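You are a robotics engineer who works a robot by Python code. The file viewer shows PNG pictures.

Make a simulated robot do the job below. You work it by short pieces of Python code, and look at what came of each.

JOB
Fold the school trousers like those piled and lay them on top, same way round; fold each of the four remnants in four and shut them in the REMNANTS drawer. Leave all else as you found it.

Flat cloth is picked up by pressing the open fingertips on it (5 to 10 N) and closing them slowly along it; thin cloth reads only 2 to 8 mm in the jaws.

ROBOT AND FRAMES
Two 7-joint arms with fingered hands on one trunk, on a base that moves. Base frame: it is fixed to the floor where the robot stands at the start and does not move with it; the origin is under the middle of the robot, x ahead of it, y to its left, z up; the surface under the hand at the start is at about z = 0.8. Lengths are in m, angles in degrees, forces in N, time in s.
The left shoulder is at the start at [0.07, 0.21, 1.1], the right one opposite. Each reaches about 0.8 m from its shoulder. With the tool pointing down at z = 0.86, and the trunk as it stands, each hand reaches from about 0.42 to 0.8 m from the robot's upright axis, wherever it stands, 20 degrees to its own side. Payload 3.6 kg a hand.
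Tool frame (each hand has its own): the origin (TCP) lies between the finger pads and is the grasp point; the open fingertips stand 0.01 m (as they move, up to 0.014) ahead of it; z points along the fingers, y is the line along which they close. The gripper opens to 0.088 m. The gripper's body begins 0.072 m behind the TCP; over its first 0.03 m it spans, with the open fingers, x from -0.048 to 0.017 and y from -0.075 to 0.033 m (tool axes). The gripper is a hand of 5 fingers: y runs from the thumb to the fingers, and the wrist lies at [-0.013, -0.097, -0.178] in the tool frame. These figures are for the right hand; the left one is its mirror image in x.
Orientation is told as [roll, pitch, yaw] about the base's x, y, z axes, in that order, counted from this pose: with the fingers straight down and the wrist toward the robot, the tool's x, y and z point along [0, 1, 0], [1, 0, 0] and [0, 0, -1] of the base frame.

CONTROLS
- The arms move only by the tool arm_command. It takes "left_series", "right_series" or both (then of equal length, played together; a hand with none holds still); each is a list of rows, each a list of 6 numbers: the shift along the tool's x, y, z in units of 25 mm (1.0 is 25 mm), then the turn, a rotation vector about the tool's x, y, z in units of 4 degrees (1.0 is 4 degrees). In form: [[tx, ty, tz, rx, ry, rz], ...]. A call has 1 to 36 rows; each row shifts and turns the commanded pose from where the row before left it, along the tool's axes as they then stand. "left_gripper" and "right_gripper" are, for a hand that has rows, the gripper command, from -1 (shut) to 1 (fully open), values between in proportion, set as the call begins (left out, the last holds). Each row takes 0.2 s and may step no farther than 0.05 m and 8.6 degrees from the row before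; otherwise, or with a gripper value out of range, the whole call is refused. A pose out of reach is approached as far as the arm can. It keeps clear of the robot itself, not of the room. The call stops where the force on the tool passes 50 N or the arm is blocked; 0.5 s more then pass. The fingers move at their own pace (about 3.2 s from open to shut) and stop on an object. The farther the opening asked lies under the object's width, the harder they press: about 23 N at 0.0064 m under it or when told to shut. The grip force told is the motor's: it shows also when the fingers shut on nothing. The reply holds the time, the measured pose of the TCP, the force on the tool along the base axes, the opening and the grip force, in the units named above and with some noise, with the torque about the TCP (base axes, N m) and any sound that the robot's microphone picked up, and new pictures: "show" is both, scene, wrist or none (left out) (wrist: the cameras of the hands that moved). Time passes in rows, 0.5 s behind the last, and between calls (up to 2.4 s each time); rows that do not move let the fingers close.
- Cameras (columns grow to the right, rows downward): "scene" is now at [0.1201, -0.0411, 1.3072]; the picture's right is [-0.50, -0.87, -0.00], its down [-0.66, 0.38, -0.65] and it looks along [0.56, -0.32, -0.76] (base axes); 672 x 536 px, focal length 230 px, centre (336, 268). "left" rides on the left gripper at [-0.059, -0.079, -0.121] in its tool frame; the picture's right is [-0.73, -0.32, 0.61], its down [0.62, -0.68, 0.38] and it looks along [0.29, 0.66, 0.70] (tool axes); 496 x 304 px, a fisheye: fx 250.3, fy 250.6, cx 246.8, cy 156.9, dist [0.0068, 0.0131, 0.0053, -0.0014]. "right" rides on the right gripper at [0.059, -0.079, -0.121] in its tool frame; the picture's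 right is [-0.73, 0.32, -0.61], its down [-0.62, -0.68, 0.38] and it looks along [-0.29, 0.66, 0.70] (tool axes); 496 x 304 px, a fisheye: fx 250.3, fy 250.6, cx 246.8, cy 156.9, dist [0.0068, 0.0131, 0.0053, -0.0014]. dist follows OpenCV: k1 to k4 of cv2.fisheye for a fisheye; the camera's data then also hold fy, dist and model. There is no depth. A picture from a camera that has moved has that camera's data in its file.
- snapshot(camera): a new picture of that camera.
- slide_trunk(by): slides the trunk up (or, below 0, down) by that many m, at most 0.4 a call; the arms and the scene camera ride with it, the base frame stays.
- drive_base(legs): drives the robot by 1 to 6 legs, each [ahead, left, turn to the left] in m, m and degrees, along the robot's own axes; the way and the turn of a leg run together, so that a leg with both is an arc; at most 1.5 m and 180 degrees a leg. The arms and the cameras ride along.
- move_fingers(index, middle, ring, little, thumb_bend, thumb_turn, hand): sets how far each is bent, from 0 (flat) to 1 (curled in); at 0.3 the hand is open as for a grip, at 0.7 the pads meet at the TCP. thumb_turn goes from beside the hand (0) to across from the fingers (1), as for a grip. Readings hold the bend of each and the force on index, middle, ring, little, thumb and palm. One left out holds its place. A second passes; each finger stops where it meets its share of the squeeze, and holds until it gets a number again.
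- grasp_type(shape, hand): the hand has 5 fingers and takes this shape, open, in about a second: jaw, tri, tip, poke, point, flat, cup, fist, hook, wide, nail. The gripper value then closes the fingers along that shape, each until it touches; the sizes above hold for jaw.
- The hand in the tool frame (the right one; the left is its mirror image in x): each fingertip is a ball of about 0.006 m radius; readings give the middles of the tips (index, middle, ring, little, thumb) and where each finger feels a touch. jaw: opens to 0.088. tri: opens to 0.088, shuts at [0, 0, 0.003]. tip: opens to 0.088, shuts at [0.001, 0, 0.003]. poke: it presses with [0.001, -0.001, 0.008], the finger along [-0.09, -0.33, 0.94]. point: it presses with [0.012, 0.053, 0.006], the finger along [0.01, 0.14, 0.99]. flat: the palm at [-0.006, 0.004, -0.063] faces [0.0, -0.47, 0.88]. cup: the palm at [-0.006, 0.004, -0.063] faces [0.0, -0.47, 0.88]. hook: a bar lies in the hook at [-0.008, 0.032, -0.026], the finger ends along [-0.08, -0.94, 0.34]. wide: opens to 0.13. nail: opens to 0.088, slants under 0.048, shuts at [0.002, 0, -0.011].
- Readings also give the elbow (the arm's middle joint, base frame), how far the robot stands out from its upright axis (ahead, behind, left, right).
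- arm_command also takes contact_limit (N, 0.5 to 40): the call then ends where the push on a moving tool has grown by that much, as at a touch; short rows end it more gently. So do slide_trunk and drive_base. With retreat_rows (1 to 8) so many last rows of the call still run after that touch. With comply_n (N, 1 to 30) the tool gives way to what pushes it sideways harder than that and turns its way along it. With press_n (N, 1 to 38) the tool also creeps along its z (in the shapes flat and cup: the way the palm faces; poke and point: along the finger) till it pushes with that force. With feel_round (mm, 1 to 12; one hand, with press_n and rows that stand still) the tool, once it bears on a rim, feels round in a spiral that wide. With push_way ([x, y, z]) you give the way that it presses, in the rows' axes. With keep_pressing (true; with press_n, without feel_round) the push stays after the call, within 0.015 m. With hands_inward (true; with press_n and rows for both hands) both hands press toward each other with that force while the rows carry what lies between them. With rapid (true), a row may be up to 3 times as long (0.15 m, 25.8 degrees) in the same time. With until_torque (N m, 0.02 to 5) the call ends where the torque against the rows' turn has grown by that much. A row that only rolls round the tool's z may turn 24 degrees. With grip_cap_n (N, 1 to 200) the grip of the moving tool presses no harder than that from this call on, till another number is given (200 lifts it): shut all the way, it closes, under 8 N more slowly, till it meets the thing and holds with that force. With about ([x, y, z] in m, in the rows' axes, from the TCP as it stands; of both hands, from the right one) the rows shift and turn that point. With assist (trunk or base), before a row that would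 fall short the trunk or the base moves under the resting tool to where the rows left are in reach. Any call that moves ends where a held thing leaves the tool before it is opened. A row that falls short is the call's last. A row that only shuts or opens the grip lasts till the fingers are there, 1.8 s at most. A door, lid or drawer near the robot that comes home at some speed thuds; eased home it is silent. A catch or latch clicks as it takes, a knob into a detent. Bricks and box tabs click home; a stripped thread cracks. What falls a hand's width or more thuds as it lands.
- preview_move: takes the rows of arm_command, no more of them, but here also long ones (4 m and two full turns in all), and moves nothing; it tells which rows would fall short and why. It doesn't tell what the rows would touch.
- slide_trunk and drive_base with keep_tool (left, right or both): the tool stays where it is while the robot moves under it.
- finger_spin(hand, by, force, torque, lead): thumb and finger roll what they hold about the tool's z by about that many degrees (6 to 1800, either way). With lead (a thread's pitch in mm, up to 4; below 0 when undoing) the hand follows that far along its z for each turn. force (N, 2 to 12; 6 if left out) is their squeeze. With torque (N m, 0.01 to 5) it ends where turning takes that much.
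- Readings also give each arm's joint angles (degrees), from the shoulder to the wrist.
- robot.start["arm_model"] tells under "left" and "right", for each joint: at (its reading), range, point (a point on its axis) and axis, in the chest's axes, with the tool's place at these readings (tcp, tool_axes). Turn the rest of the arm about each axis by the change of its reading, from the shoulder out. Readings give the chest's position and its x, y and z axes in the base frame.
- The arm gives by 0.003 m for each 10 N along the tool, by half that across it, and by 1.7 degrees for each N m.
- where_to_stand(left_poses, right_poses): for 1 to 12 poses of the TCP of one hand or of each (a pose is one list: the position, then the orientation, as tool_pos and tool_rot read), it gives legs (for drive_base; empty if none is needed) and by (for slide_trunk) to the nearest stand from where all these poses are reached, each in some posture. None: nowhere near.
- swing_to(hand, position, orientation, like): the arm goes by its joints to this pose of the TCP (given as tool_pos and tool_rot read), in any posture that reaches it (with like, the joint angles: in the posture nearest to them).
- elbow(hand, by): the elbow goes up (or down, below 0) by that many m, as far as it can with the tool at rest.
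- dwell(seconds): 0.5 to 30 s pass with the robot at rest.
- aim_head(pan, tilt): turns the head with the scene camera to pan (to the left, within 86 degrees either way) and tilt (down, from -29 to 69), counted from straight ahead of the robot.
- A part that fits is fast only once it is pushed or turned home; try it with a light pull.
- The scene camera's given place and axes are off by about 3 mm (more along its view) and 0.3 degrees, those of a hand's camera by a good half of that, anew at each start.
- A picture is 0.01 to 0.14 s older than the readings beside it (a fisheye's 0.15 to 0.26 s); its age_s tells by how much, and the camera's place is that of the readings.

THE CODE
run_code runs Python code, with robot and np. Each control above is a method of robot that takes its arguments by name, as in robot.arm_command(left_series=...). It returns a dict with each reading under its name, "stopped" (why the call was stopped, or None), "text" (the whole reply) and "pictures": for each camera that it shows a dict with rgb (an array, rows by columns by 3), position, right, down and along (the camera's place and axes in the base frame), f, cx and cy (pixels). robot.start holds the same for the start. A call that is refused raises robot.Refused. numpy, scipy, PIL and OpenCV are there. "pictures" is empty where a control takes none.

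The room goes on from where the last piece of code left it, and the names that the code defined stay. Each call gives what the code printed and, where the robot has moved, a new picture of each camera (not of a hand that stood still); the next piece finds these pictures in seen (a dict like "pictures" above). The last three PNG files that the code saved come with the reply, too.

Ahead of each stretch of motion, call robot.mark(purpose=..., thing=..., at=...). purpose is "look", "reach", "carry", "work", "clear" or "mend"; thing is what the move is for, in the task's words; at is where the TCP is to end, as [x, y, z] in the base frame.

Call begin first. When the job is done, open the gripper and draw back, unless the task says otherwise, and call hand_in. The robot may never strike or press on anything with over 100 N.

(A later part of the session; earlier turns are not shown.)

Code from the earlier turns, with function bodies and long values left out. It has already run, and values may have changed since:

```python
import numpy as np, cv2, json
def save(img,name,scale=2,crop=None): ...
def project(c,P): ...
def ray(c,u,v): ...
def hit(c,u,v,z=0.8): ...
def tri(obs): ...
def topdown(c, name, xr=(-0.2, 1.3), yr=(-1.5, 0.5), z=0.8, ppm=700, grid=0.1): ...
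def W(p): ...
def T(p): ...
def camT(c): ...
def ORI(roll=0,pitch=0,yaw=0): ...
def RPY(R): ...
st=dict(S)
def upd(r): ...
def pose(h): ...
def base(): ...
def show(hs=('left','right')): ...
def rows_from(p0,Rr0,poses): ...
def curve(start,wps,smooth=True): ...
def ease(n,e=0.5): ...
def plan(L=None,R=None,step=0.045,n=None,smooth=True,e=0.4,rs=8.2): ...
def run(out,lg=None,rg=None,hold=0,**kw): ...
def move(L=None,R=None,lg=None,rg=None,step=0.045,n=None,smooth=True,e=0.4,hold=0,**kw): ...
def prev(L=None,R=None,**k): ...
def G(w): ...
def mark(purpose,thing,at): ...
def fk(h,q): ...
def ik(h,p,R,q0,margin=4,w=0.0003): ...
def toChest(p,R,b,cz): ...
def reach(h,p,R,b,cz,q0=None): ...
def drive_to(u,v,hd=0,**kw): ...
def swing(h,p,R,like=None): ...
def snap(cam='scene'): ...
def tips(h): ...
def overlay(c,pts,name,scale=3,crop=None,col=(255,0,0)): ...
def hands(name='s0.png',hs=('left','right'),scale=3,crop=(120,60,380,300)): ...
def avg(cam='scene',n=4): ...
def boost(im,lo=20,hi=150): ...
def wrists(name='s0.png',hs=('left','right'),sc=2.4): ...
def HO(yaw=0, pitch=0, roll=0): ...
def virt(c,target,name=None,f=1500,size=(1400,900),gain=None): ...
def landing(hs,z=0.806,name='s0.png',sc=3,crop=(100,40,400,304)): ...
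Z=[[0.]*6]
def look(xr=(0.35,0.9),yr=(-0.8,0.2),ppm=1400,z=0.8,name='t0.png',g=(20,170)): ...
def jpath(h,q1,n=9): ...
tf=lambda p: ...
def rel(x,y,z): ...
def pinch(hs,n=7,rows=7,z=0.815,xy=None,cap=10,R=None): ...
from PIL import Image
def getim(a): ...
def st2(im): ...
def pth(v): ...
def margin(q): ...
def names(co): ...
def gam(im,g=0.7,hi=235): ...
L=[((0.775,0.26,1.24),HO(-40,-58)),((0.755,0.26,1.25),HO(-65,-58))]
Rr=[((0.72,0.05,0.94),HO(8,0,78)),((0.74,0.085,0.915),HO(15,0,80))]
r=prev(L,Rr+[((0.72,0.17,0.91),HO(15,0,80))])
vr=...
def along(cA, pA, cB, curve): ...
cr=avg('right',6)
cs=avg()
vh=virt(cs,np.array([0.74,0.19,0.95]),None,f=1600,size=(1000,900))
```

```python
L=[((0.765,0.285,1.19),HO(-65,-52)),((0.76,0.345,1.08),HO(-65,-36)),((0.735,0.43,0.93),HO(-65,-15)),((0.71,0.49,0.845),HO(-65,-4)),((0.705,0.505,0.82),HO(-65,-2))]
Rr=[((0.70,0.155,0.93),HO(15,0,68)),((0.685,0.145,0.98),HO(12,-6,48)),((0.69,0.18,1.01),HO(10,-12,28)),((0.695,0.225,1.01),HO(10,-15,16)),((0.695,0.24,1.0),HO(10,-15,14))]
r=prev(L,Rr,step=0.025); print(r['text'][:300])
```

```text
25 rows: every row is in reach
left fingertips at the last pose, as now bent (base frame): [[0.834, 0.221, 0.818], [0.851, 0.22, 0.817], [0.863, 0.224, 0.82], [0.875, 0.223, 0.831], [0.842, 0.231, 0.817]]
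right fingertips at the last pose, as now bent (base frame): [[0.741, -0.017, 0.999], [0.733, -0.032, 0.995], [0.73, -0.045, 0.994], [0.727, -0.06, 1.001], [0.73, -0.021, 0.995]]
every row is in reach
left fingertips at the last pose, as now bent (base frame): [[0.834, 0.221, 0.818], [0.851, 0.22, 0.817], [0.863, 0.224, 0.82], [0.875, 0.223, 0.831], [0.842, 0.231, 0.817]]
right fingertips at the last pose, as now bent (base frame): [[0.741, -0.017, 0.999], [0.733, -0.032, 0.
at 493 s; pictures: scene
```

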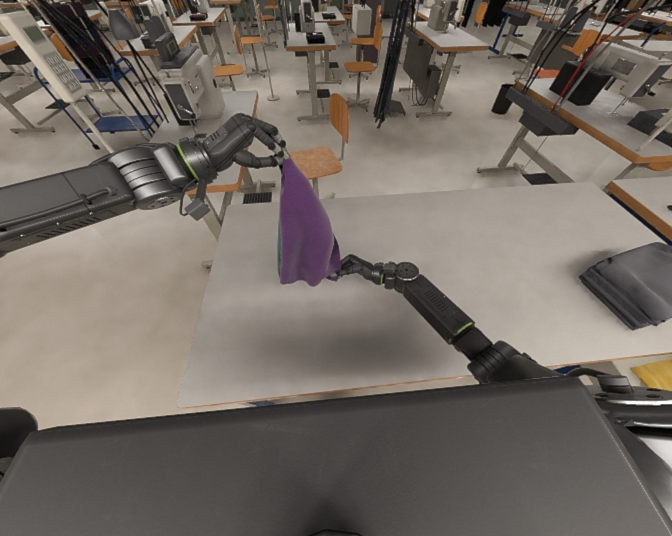

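```python
mark('carry','teal remnant: set it back on the table',(0.705,0.505,0.82))
move(L=L,R=Rr,step=0.025); show(('left','right')); print(st['right_fingertips'][4],st['left_fingertips'][4])
wrists('w.png')
cs=avg(); vh=virt(cs,np.array([0.74,0.36,0.87]),None,f=1500,size=(1100,900)); Image.fromarray(gam(vh['rgb'],0.7,170)).save('v2.png')
```

```text
t 499.5 stopped None base [ 0.243  0.218 -0.851] chest z 1.2615
  left [0.7063 0.5054 0.8205] [  0.3  -2.  -65.3] F [-0.   0.3  1.7] open 0.0 grip 9.5 ff [0.0, 0.1, 0.1, 0.1, 0.0, 0.1] q [79.7, 59.3, -128.5, 85.7, -24.7, 22.4, 84.6]
  right [0.6953 0.2398 0.9997] [ 14.3 -15.    9.8] F [-1.   0.1  0.3] open 0.0 grip 11.0 ff [0.0, 0.0, 0.0, 0.0, 0.1, 0.0] q [31.3, 22.5, -56.7, 126.0, 5.2, -79.7, 60.5]
[0.0015, -0.0046, 0.0038] [0.0022, -0.0117, 0.0026]
at 500 s; pictures: scene, right, left, w.png, v2.png
```

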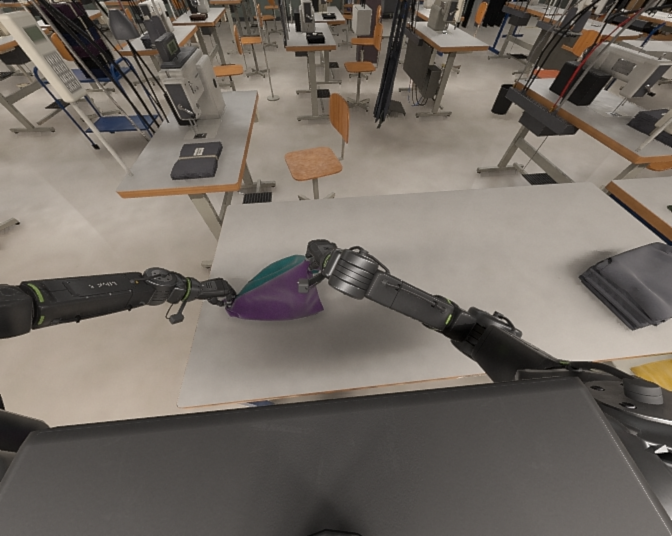

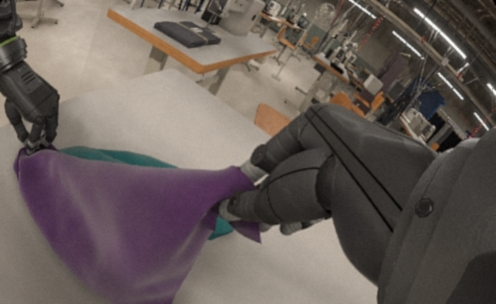

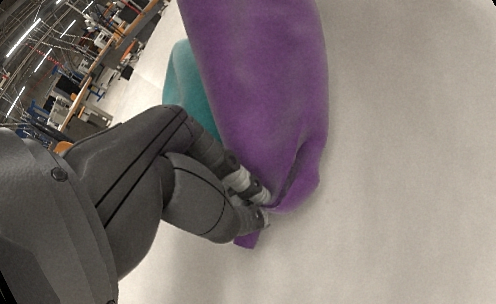

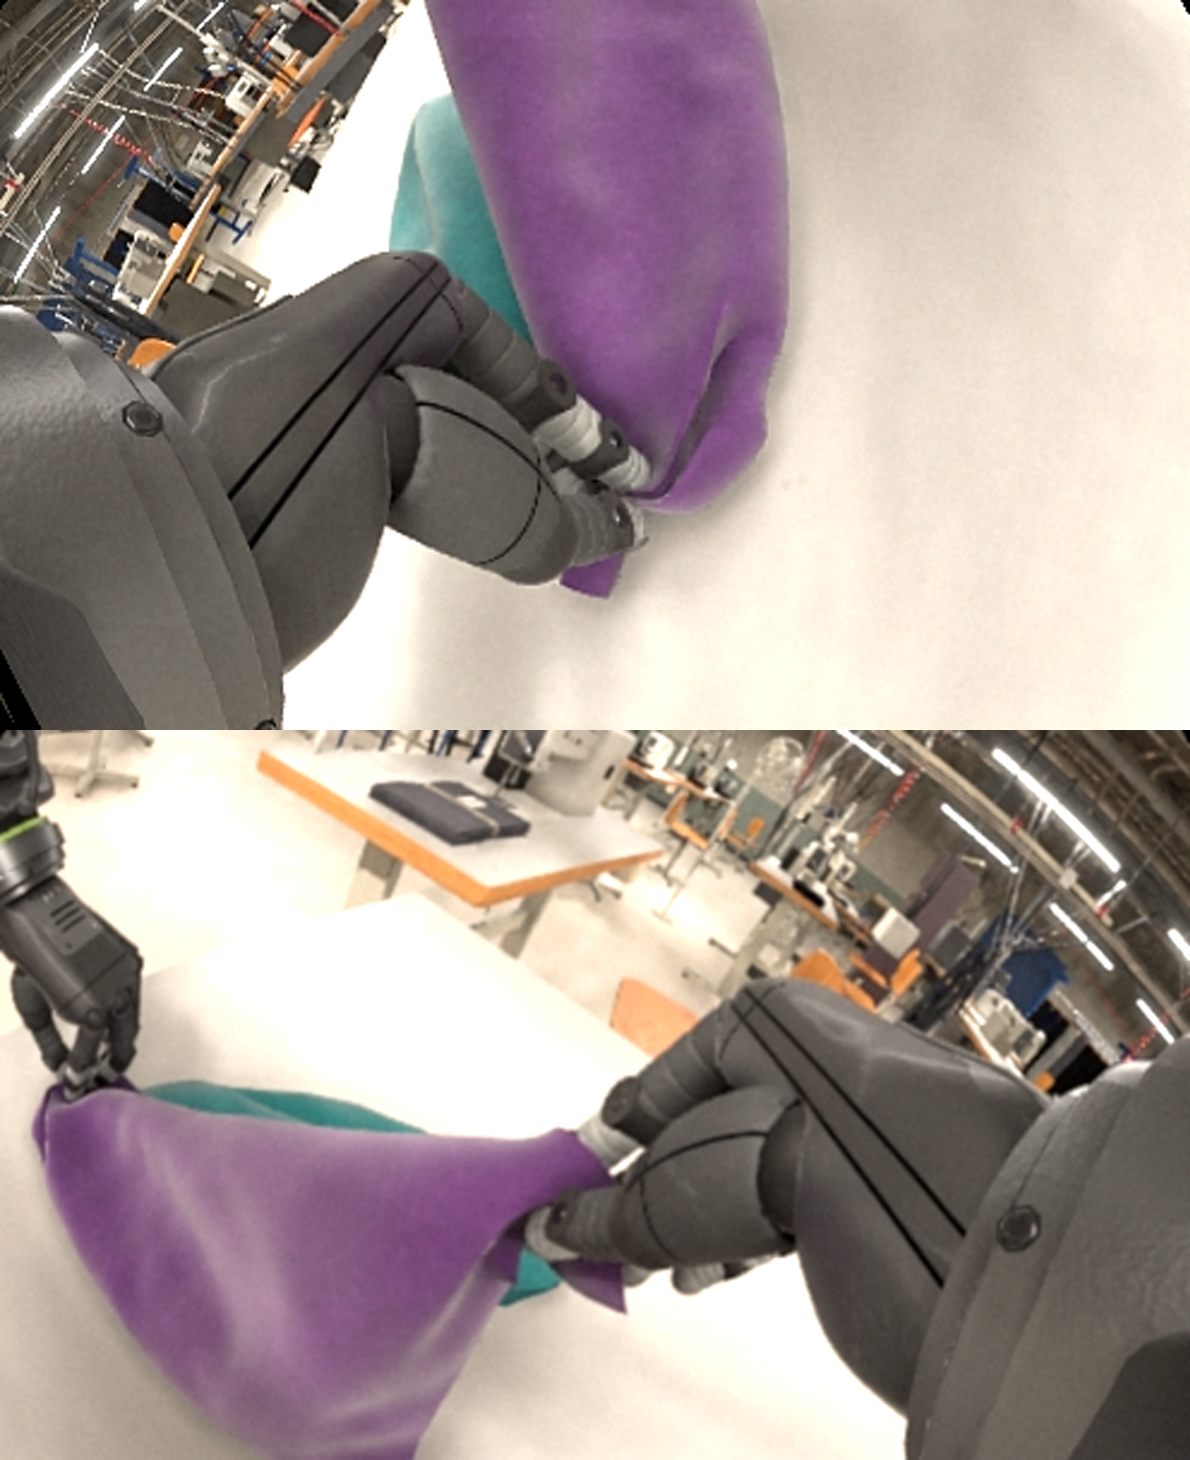

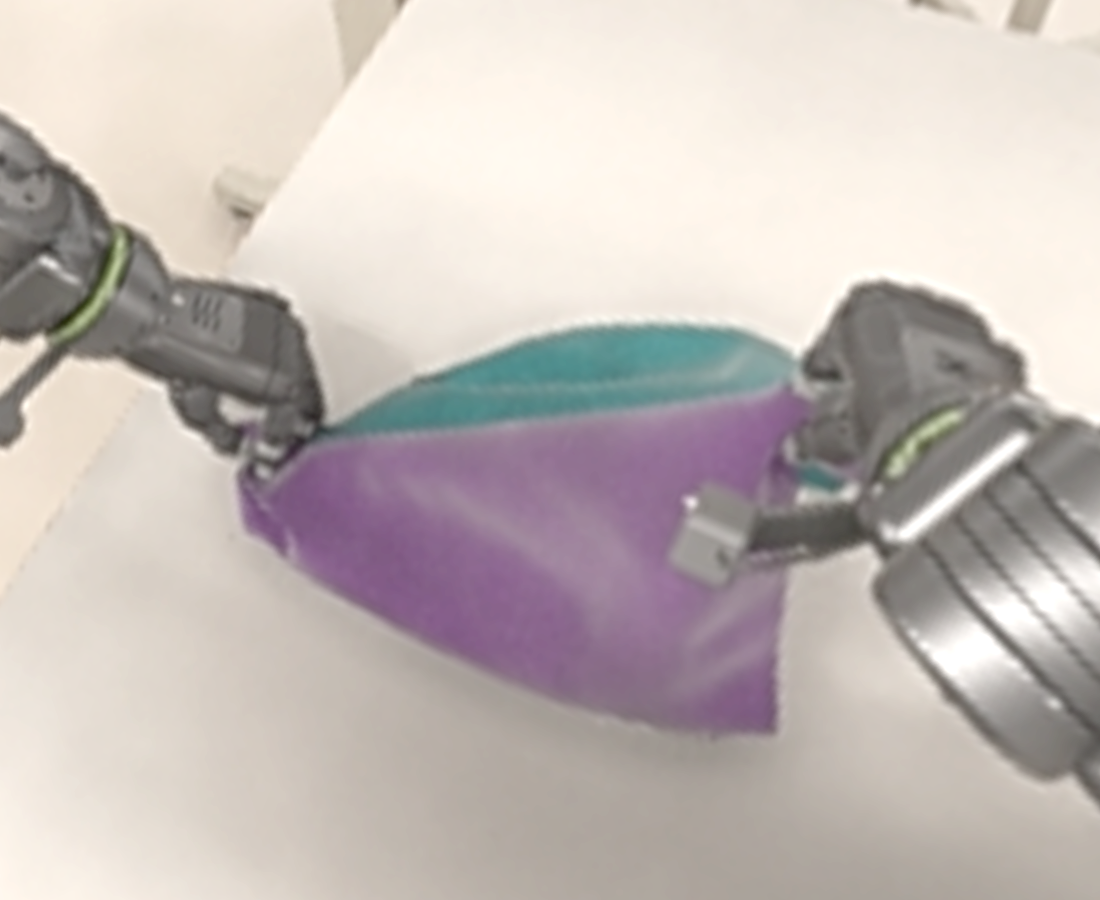

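```python
mark('clear','teal remnant',(0.70,0.52,0.88))
move(L=[((0.704,0.51,0.826),HO(-65,-2))],n=6,lg=G(0.045))
mark('work','purple remnant: lift clear of the teal',(0.74,0.17,1.12))
L=[((0.70,0.52,0.865),HO(-65,-2)),((0.68,0.52,0.90),HO(-60,-2))]
Rr=[((0.70,0.225,1.04),HO(9,-22,12)),((0.72,0.19,1.10),HO(8,-35,8))]
r=prev(L,Rr,step=0.02); print(r['text'][:100])
move(L=L,R=Rr,step=0.02); show(('left','right')); print(st['right_fingertips'][4])
wrists('w.png')
cs=avg(); vh=virt(cs,np.array([0.74,0.32,0.90]),None,f=1400,size=(1100,900)); Image.fromarray(gam(vh['rgb'],0.7,170)).save('v2.png')
```

```text
7 rows: every row is in reach
left fingertips at the last pose, as now bent (base frame): [[0.82, 0.215, 0.898], [0.834, 0.217, 0.897], [0.848, 0.219, 0.901], [0.861, 0.22, 0.911], [0.816, 0.272, 0.897]]
right fingertips at the last pose, as now bent (base frame): [[0.748, -0.073, 1.101], [0.739, -0.088, 1.096], [0.735, -0.101, 1.097], [0.729, -0.114, 1.105], [0.739, -0.077, 1.095]]
every row is in reach
left fingertips at the last pose, as now bent (base frame): [[0.82, 0.215, 0.8
t 503.1 stopped None base [ 0.243  0.217 -0.851] chest z 1.261
  left [0.6797 0.5199 0.8999] [ -0.1  -1.9 -60.1] F [0.3 0.3 0.2] open 0.0443 grip 0.1 ff [0.0, 0.1, 0.0, 0.0, 0.0, 0.0] q [91.1, 74.9, -126.9, 103.4, -56.8, 25.9, 118.1]
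  right [0.7207 0.1896 1.1009] [  8.  -34.8   8.2] F [ 0.1 -0.3 -1.1] open 0.0 grip 11.4 ff [0.0, 0.0, 0.0, 0.0, 0.0, 0.0] q [106.4, 30.6, -122.8, 136.8, 7.2, -80.8, 122.2]
[0.0015, -0.0046, 0.0038]
at 505 s; pictures: scene, right, left, w.png, v2.png
```

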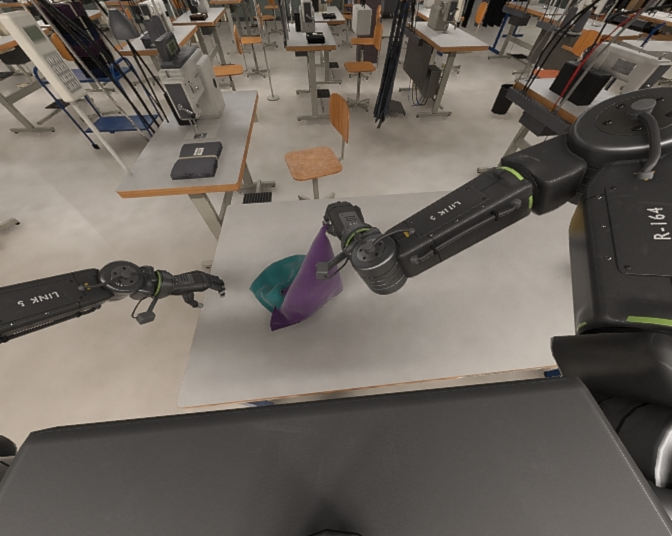

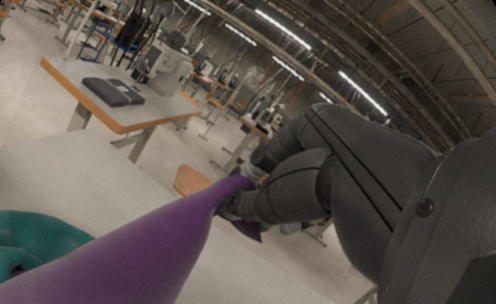

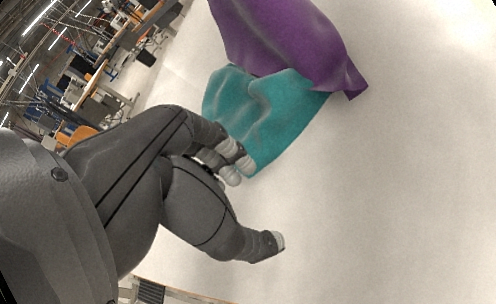

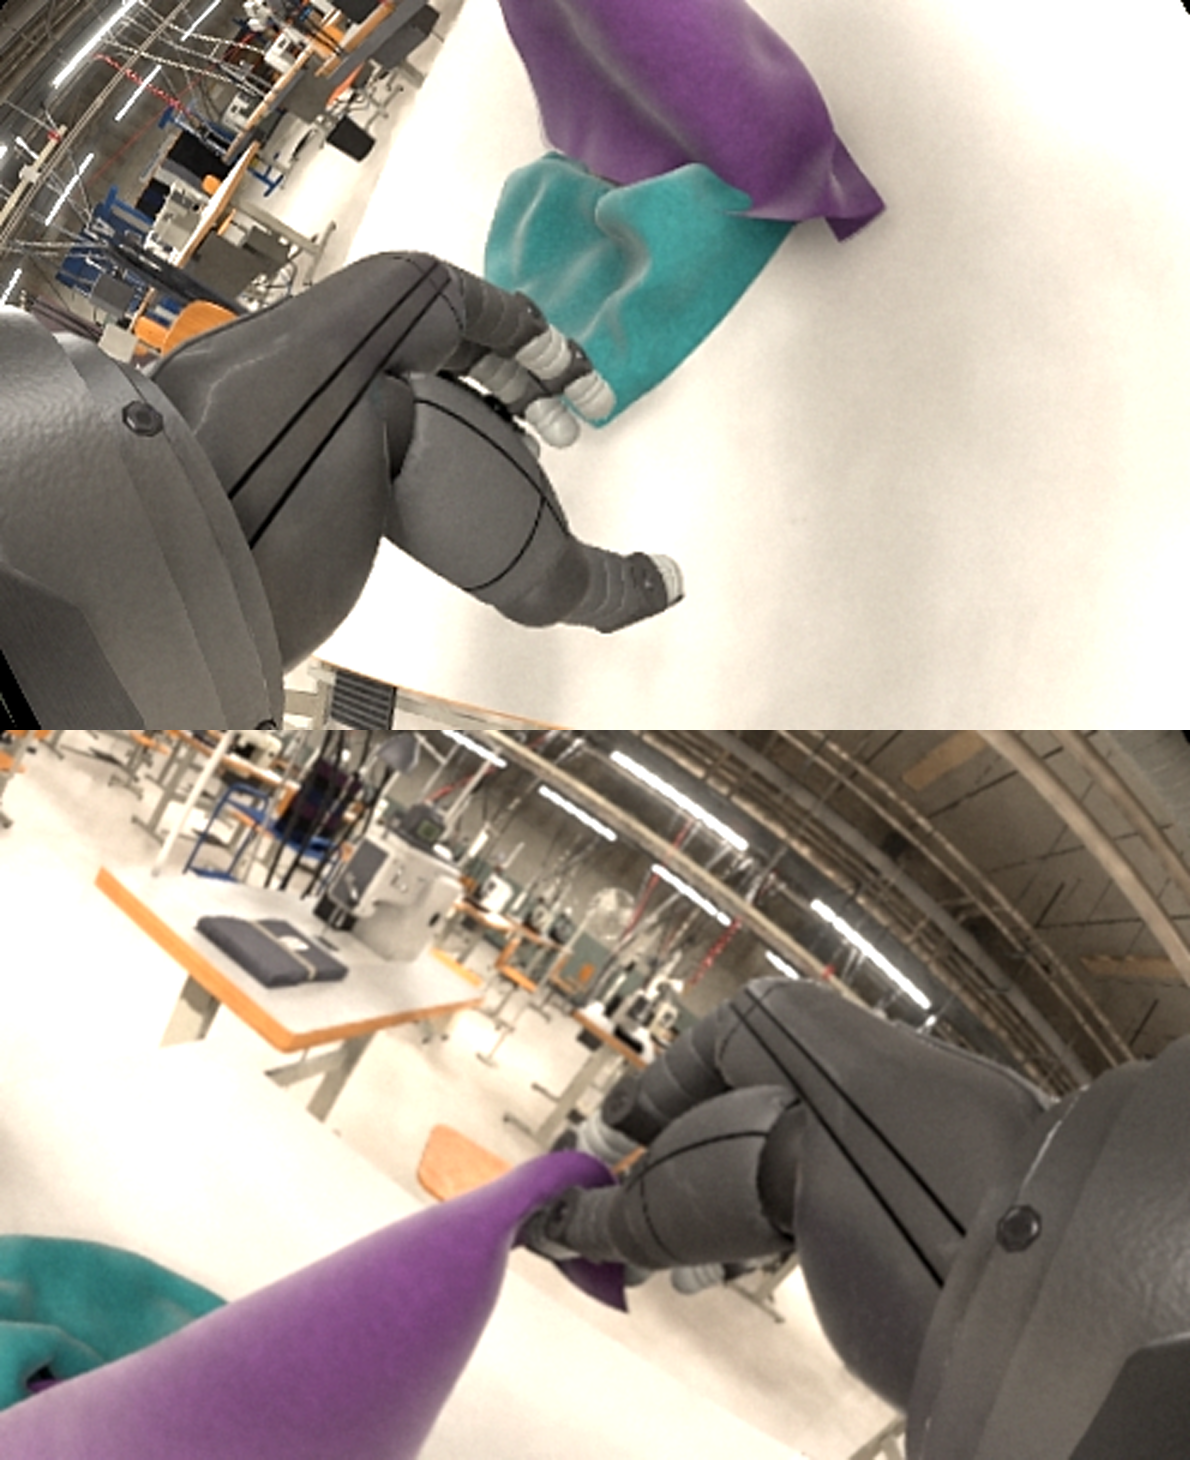

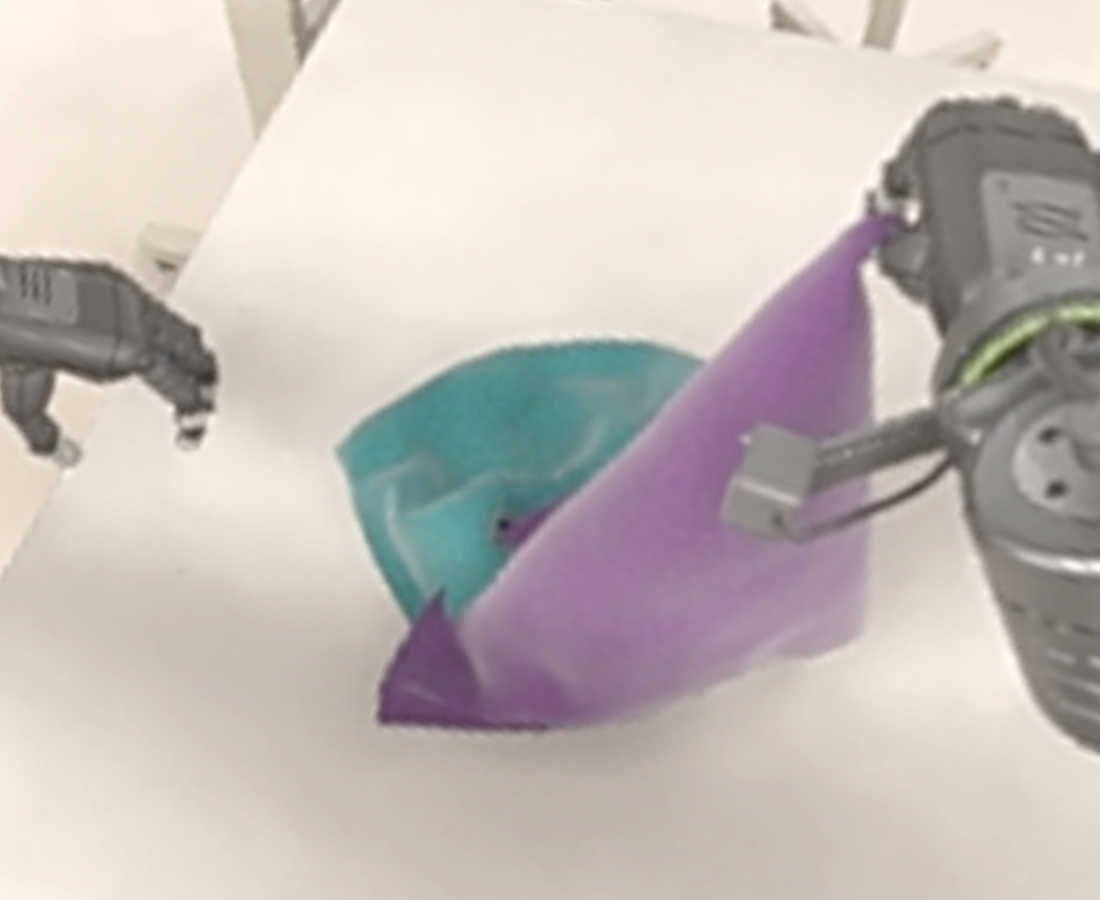

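```python
cl=avg('left',12); cs=avg('scene',12)
vl=virt(cl,np.array([0.70,0.35,0.83]),None,f=1500,size=(1200,800)); Image.fromarray(gam(vl['rgb'],0.65,220)).save('v.png')
vh=virt(cs,np.array([0.71,0.36,0.83]),None,f=2800,size=(1100,900)); Image.fromarray(gam(vh['rgb'],0.7,160)).save('v2.png')
```

```text
at 505 s; pictures: v.png, v2.png
```

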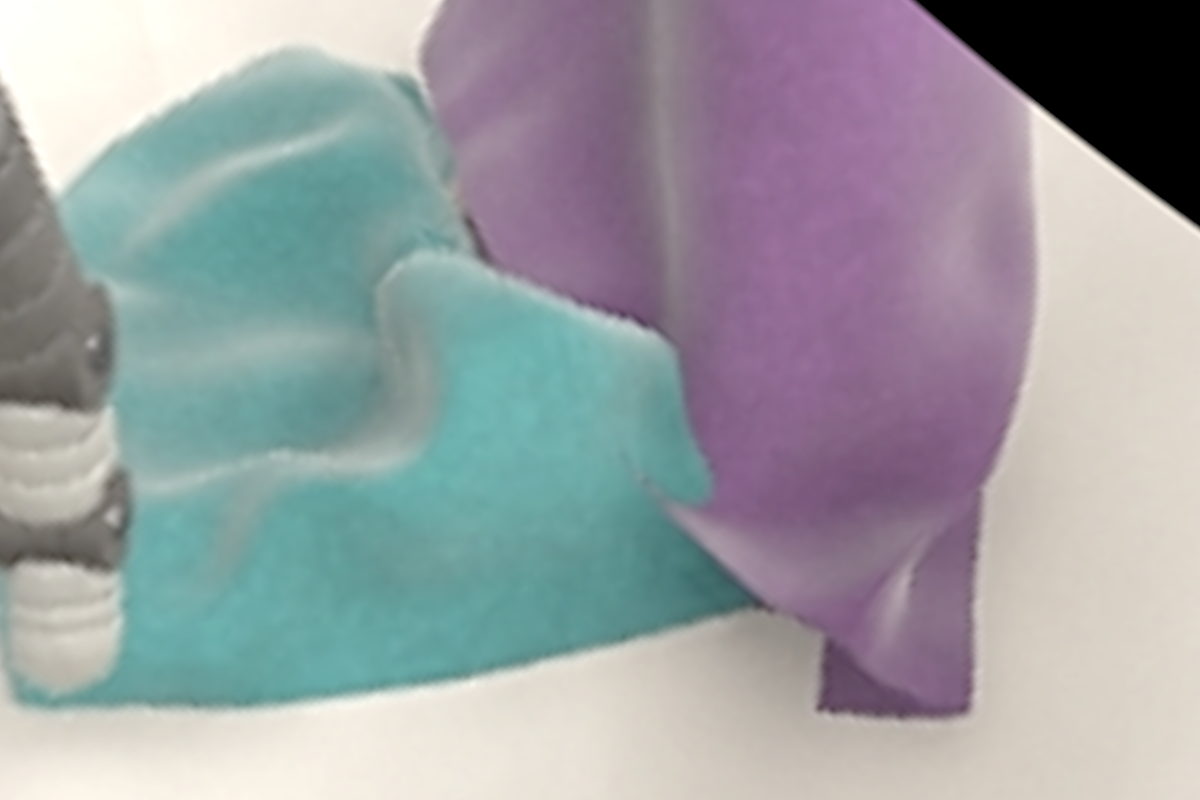

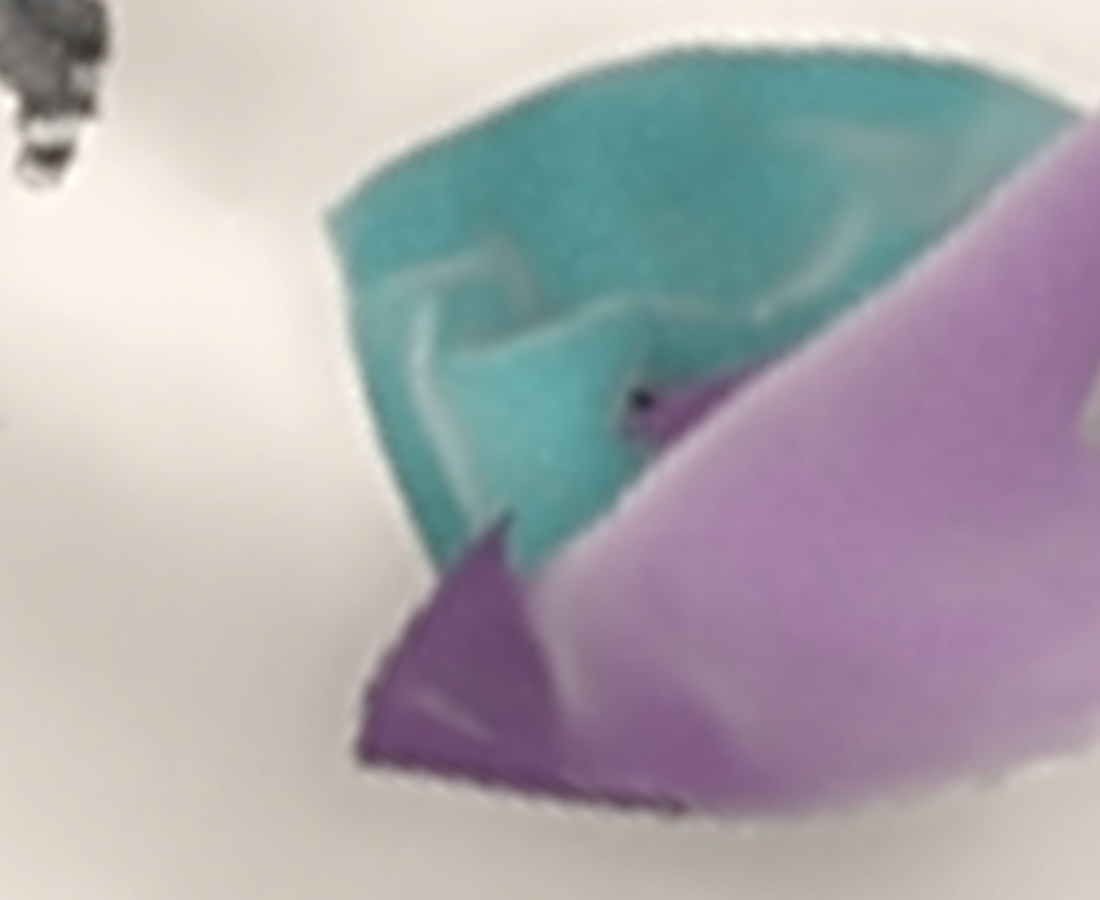

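```python
print('snag',tri([(vl,650,485),(vh,510,515)]))
print('teal corner',tri([(vl,20,700),(vh,330,213)]))
print('A',tri([(vl,965,712),(vh,360,762)]))
print([hit(vl,*p,0.802).round(3) for p in ((20,700),(300,700),(600,640),(760,605))])
c2=dict(cs); c2['rgb']=gam(cs['rgb'],0.7,170); topdown(c2,'t0.png',xr=(0.55,0.95),yr=(0.1,0.6),z=0.81,ppm=2000,grid=0.05)
```

```text
snag (array([0.68580333, 0.36237307, 0.82565233]), [array([-15.6, -12.4]), array([-5.6, 14. ])])
teal corner (array([0.76615806, 0.4528855 , 0.80921792]), [array([-8.8, -5.3]), array([-0.8,  6.3])])
A (array([0.61527359, 0.37323004, 0.80767935]), [array([-12.5, -10.8]), array([-6.5,  9.3])])
[array([0.77 , 0.449, 0.802]), array([0.724, 0.425, 0.802]), array([0.681, 0.385, 0.802]), array([0.657, 0.362, 0.802])]
at 505 s; pictures: t0.png
```

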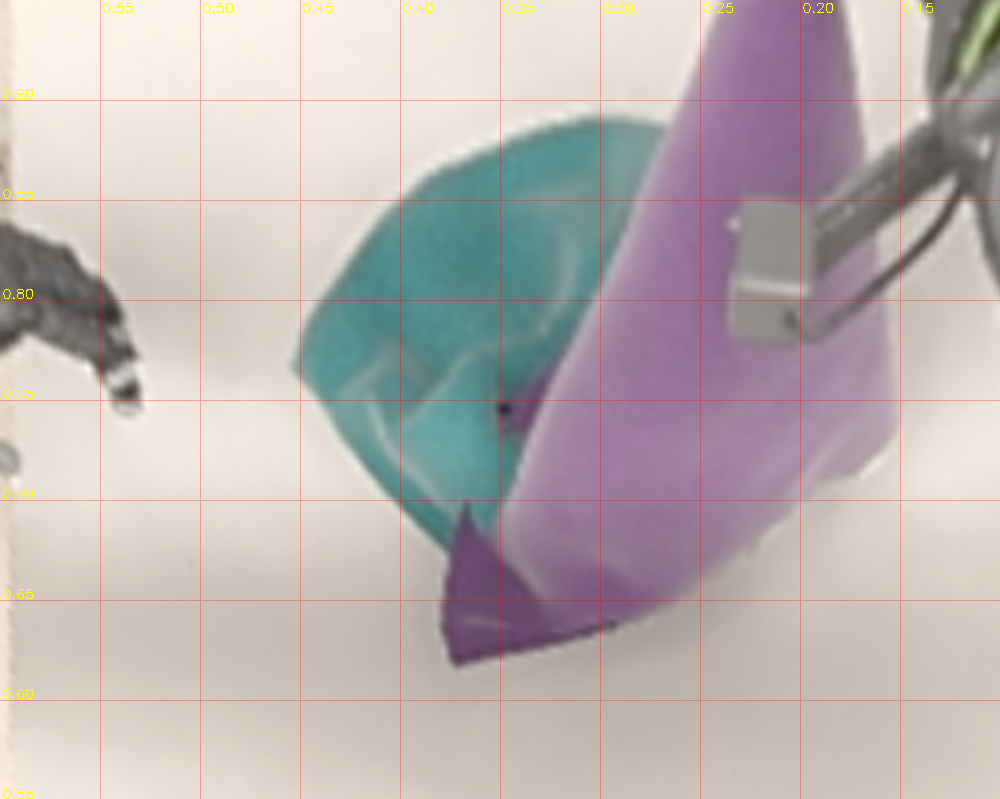

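```python
mark('mend','teal remnant: hold it down',(0.757,0.412,0.812))
L=[((0.73,0.45,0.875),HO(-60,-2)),((0.756,0.414,0.845),HO(-60,-1)),((0.757,0.412,0.816),HO(-60,-1))]
r=prev(L,None); print(r['text'][:60])
move(L=L,lg=G(0.024),step=0.025)
upd(robot.arm_command(left_series=Z*8,press_n=10,keep_pressing=True)); show(('left',))
mark('mend','purple remnant: draw it off the teal',(0.71,0.05,1.03))
Rr=[((0.715,0.14,1.07),HO(8,-30,15)),((0.71,0.08,1.04),HO(8,-25,25))]
r=prev(None,Rr); print(r['text'][:60])
move(R=Rr,step=0.012,contact_limit=4); show(('left','right')); print(st['right_fingertips'][4])
wrists('w.png')
cs=avg(); vh=virt(cs,np.array([0.74,0.26,0.90]),None,f=1400,size=(1100,900)); Image.fromarray(gam(vh['rgb'],0.7,170)).save('v2.png')
```

```text
5 rows: every row is in reach
left fingertips at the last pose, as now bent (base frame): [[0.855, 0.087, 0.815], [0.869, 0.089, 0.814], [0.882, 0.09, 0.818], [0.895, 0.091, 0.828], [0.85, 0.144, 0.814]]
every row is in reach
left fingertips at the last pose, as n
t 510.2 stopped None base [ 0.243  0.218 -0.851] chest z 1.261
  left [0.7584 0.4108 0.8105] [  0.1  -1.5 -60.2] F [-0.4  1.   8.4] open 0.0261 grip 0.0 ff [0.0, 0.0, 0.0, 0.0, 0.1, 0.0] q [73.8, 45.8, -119.1, 81.0, -51.6, 15.9, 120.9]
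4 rows: every row is in reach
right fingertips at the last pose, as now bent (base frame): [[0.699, -0.17, 1.041], [0.691, -0.185, 1.032], [0.69, -0.198, 1.03], [0.686, -0.213, 1.034], [0.69, -0.173, 1.034]]
every row is in reach
right fingertips at the last pose, as 
t 515.9 stopped None base [ 0.243  0.218 -0.851] chest z 1.2608
  left [0.7591 0.4101 0.8106] [  0.2  -1.6 -60.1] F [ 0.5 -0.8 11.1] open 0.0142 grip 0.4 ff [0.0, 0.0, 0.0, 0.0, 0.1, 0.0] q [73.7, 45.8, -118.9, 80.9, -51.5, 15.9, 120.7]
  right [0.7096 0.079  1.0399] [ 25.  -24.9   7.7] F [-1.2  1.1 -0.5] open 0.0 grip 11.1 ff [0.0, 0.0, 0.0, 0.0, 0.0, 0.0] q [94.5, 67.1, -122.8, 134.4, -8.3, -37.3, 119.4]
[0.0015, -0.0046, 0.0038]
at 516 s; pictures: scene, right, left, w.png, v2.png
```

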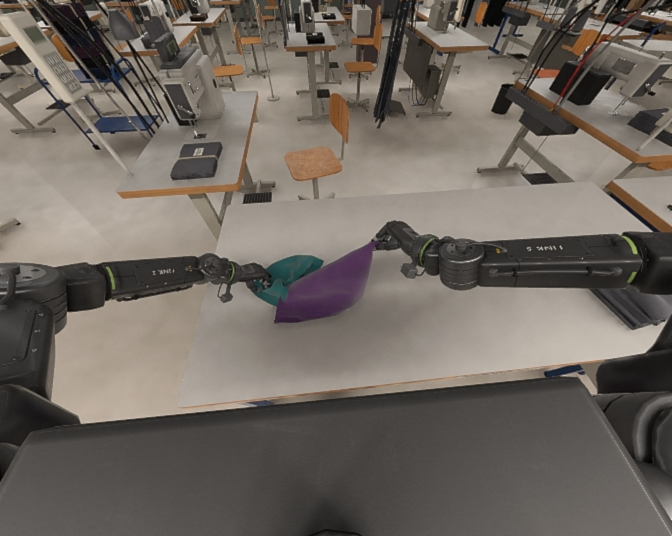

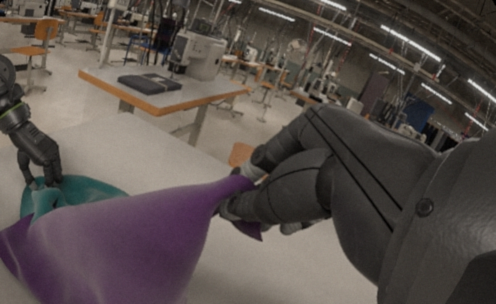

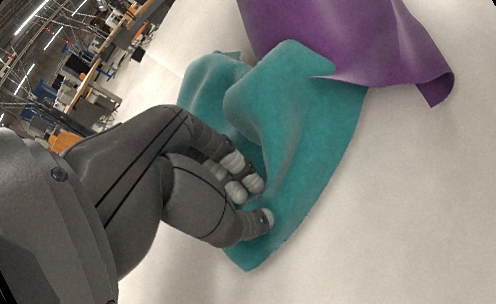

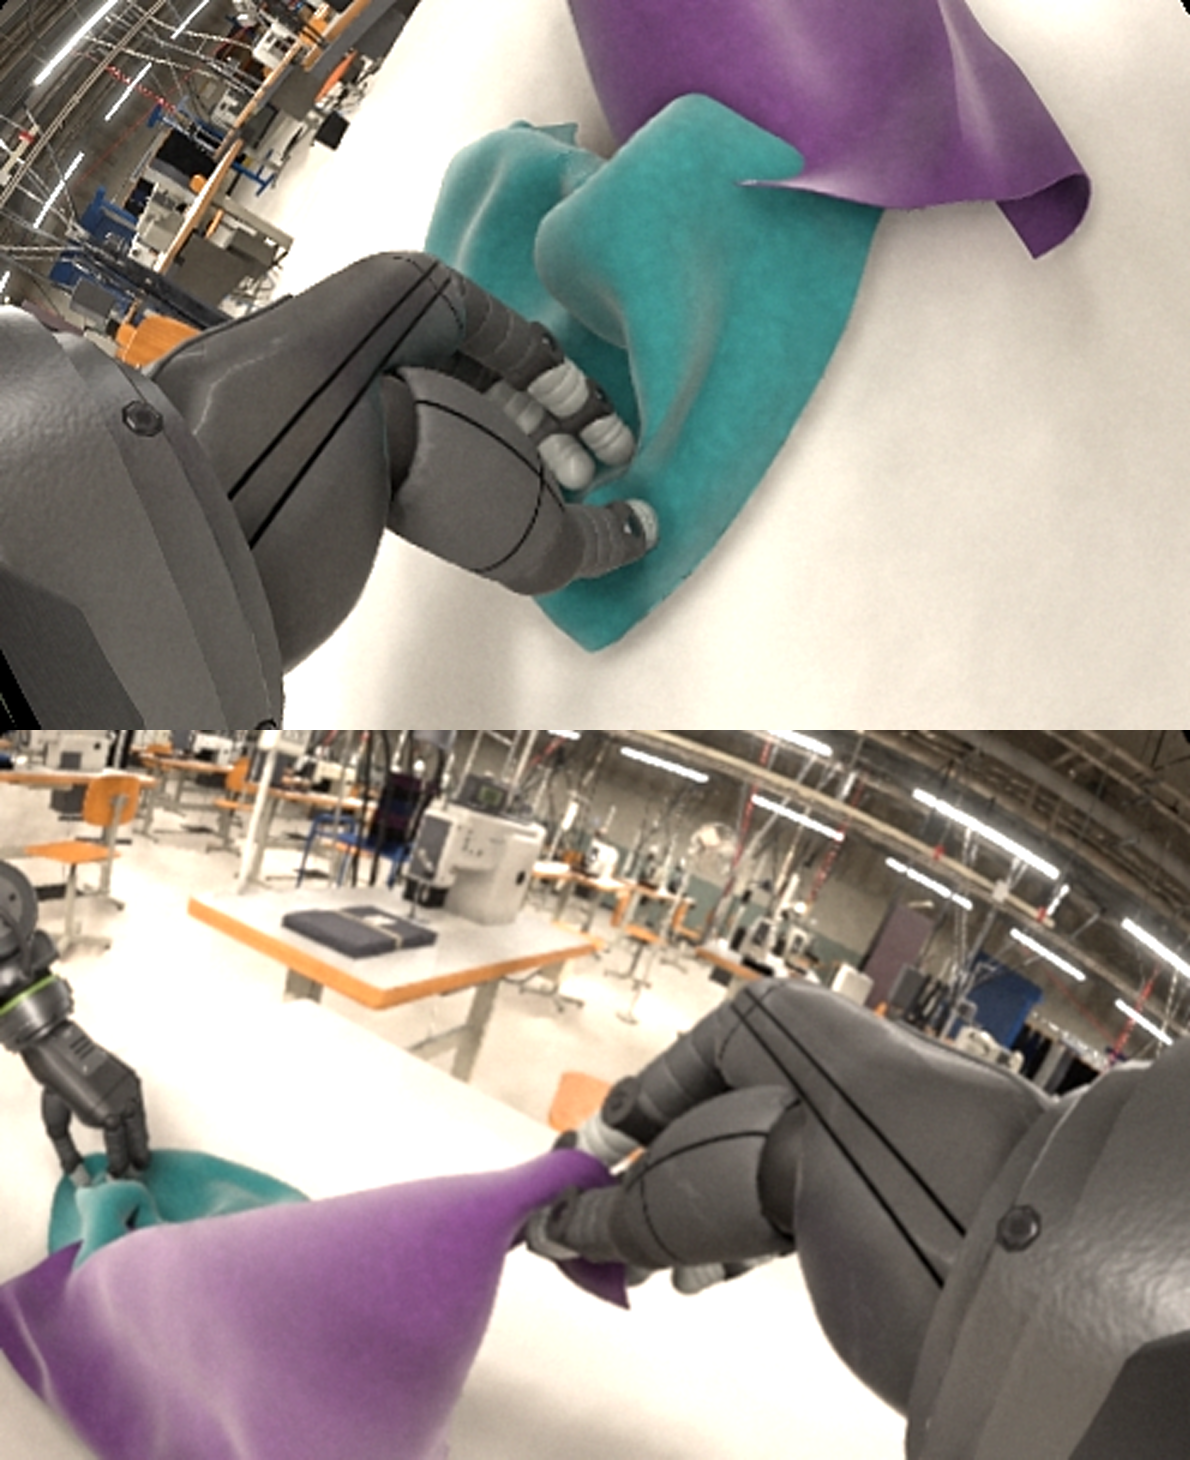

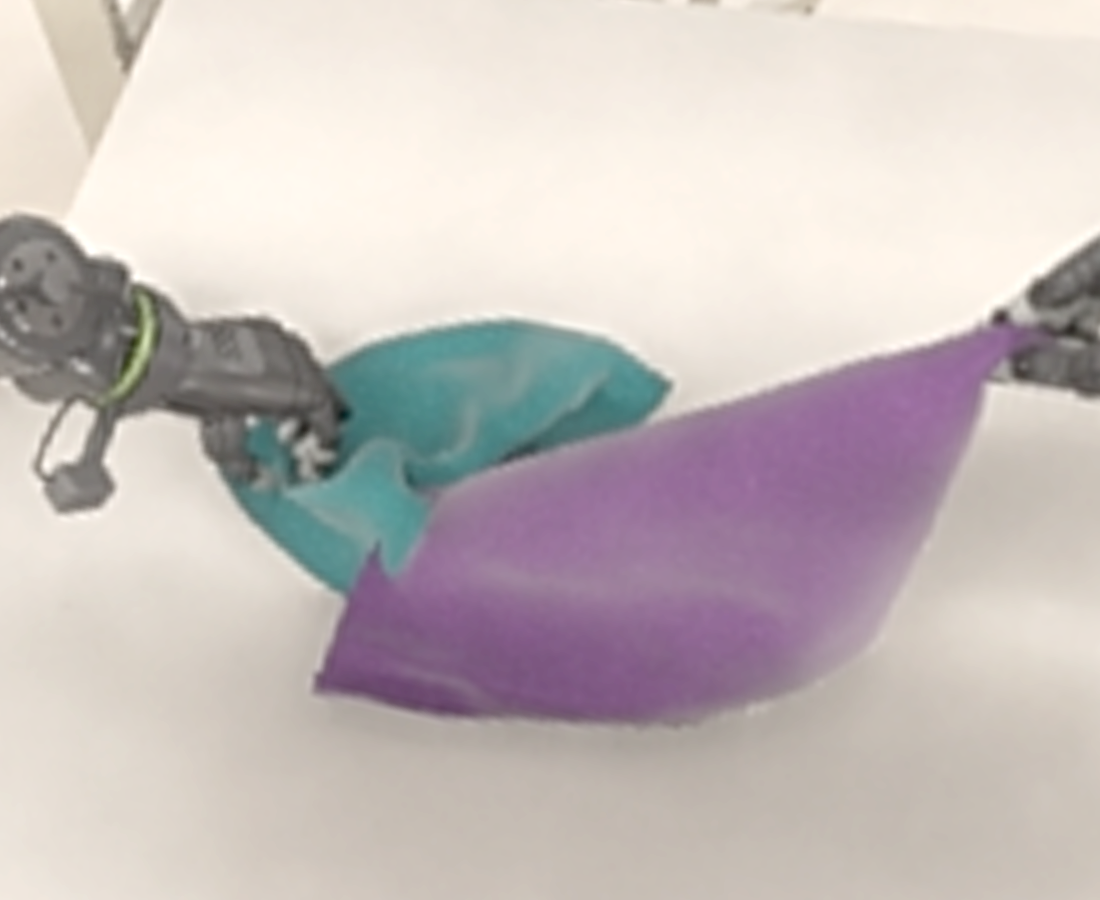

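```python
Rr=[((0.705,0.0,1.04),HO(8,-25,32))]
move(R=Rr,step=0.008,smooth=False,contact_limit=5); show(('left','right')); print(st['right_fingertips'][4])
wrists('w.png')
cs=avg(); vh=virt(cs,np.array([0.74,0.22,0.90]),None,f=1300,size=(1200,800)); Image.fromarray(gam(vh['rgb'],0.7,170)).save('v2.png')
```

```text
t 520.2 stopped None base [ 0.243  0.217 -0.851] chest z 1.2607
  left [0.7591 0.4098 0.8103] [  0.1  -1.5 -60.1] F [-0.2 -0.9  9.2] open 0.0142 grip 0.5 ff [0.0, 0.0, 0.0, 0.1, 0.0, 0.0] q [73.8, 45.6, -119.0, 80.7, -51.3, 15.9, 120.7]
  right [7.0500e-01 9.0000e-04 1.0391e+00] [ 32.  -25.2   8.1] F [-0.5  2.4 -1.3] open 0.0 grip 10.8 ff [0.1, 0.1, 0.0, 0.0, 0.0, 0.1] q [87.3, 83.7, -115.2, 126.9, -21.2, -10.3, 128.1]
[0.0015, -0.0046, 0.0038]
at 522 s; pictures: scene, right, w.png, v2.png
```

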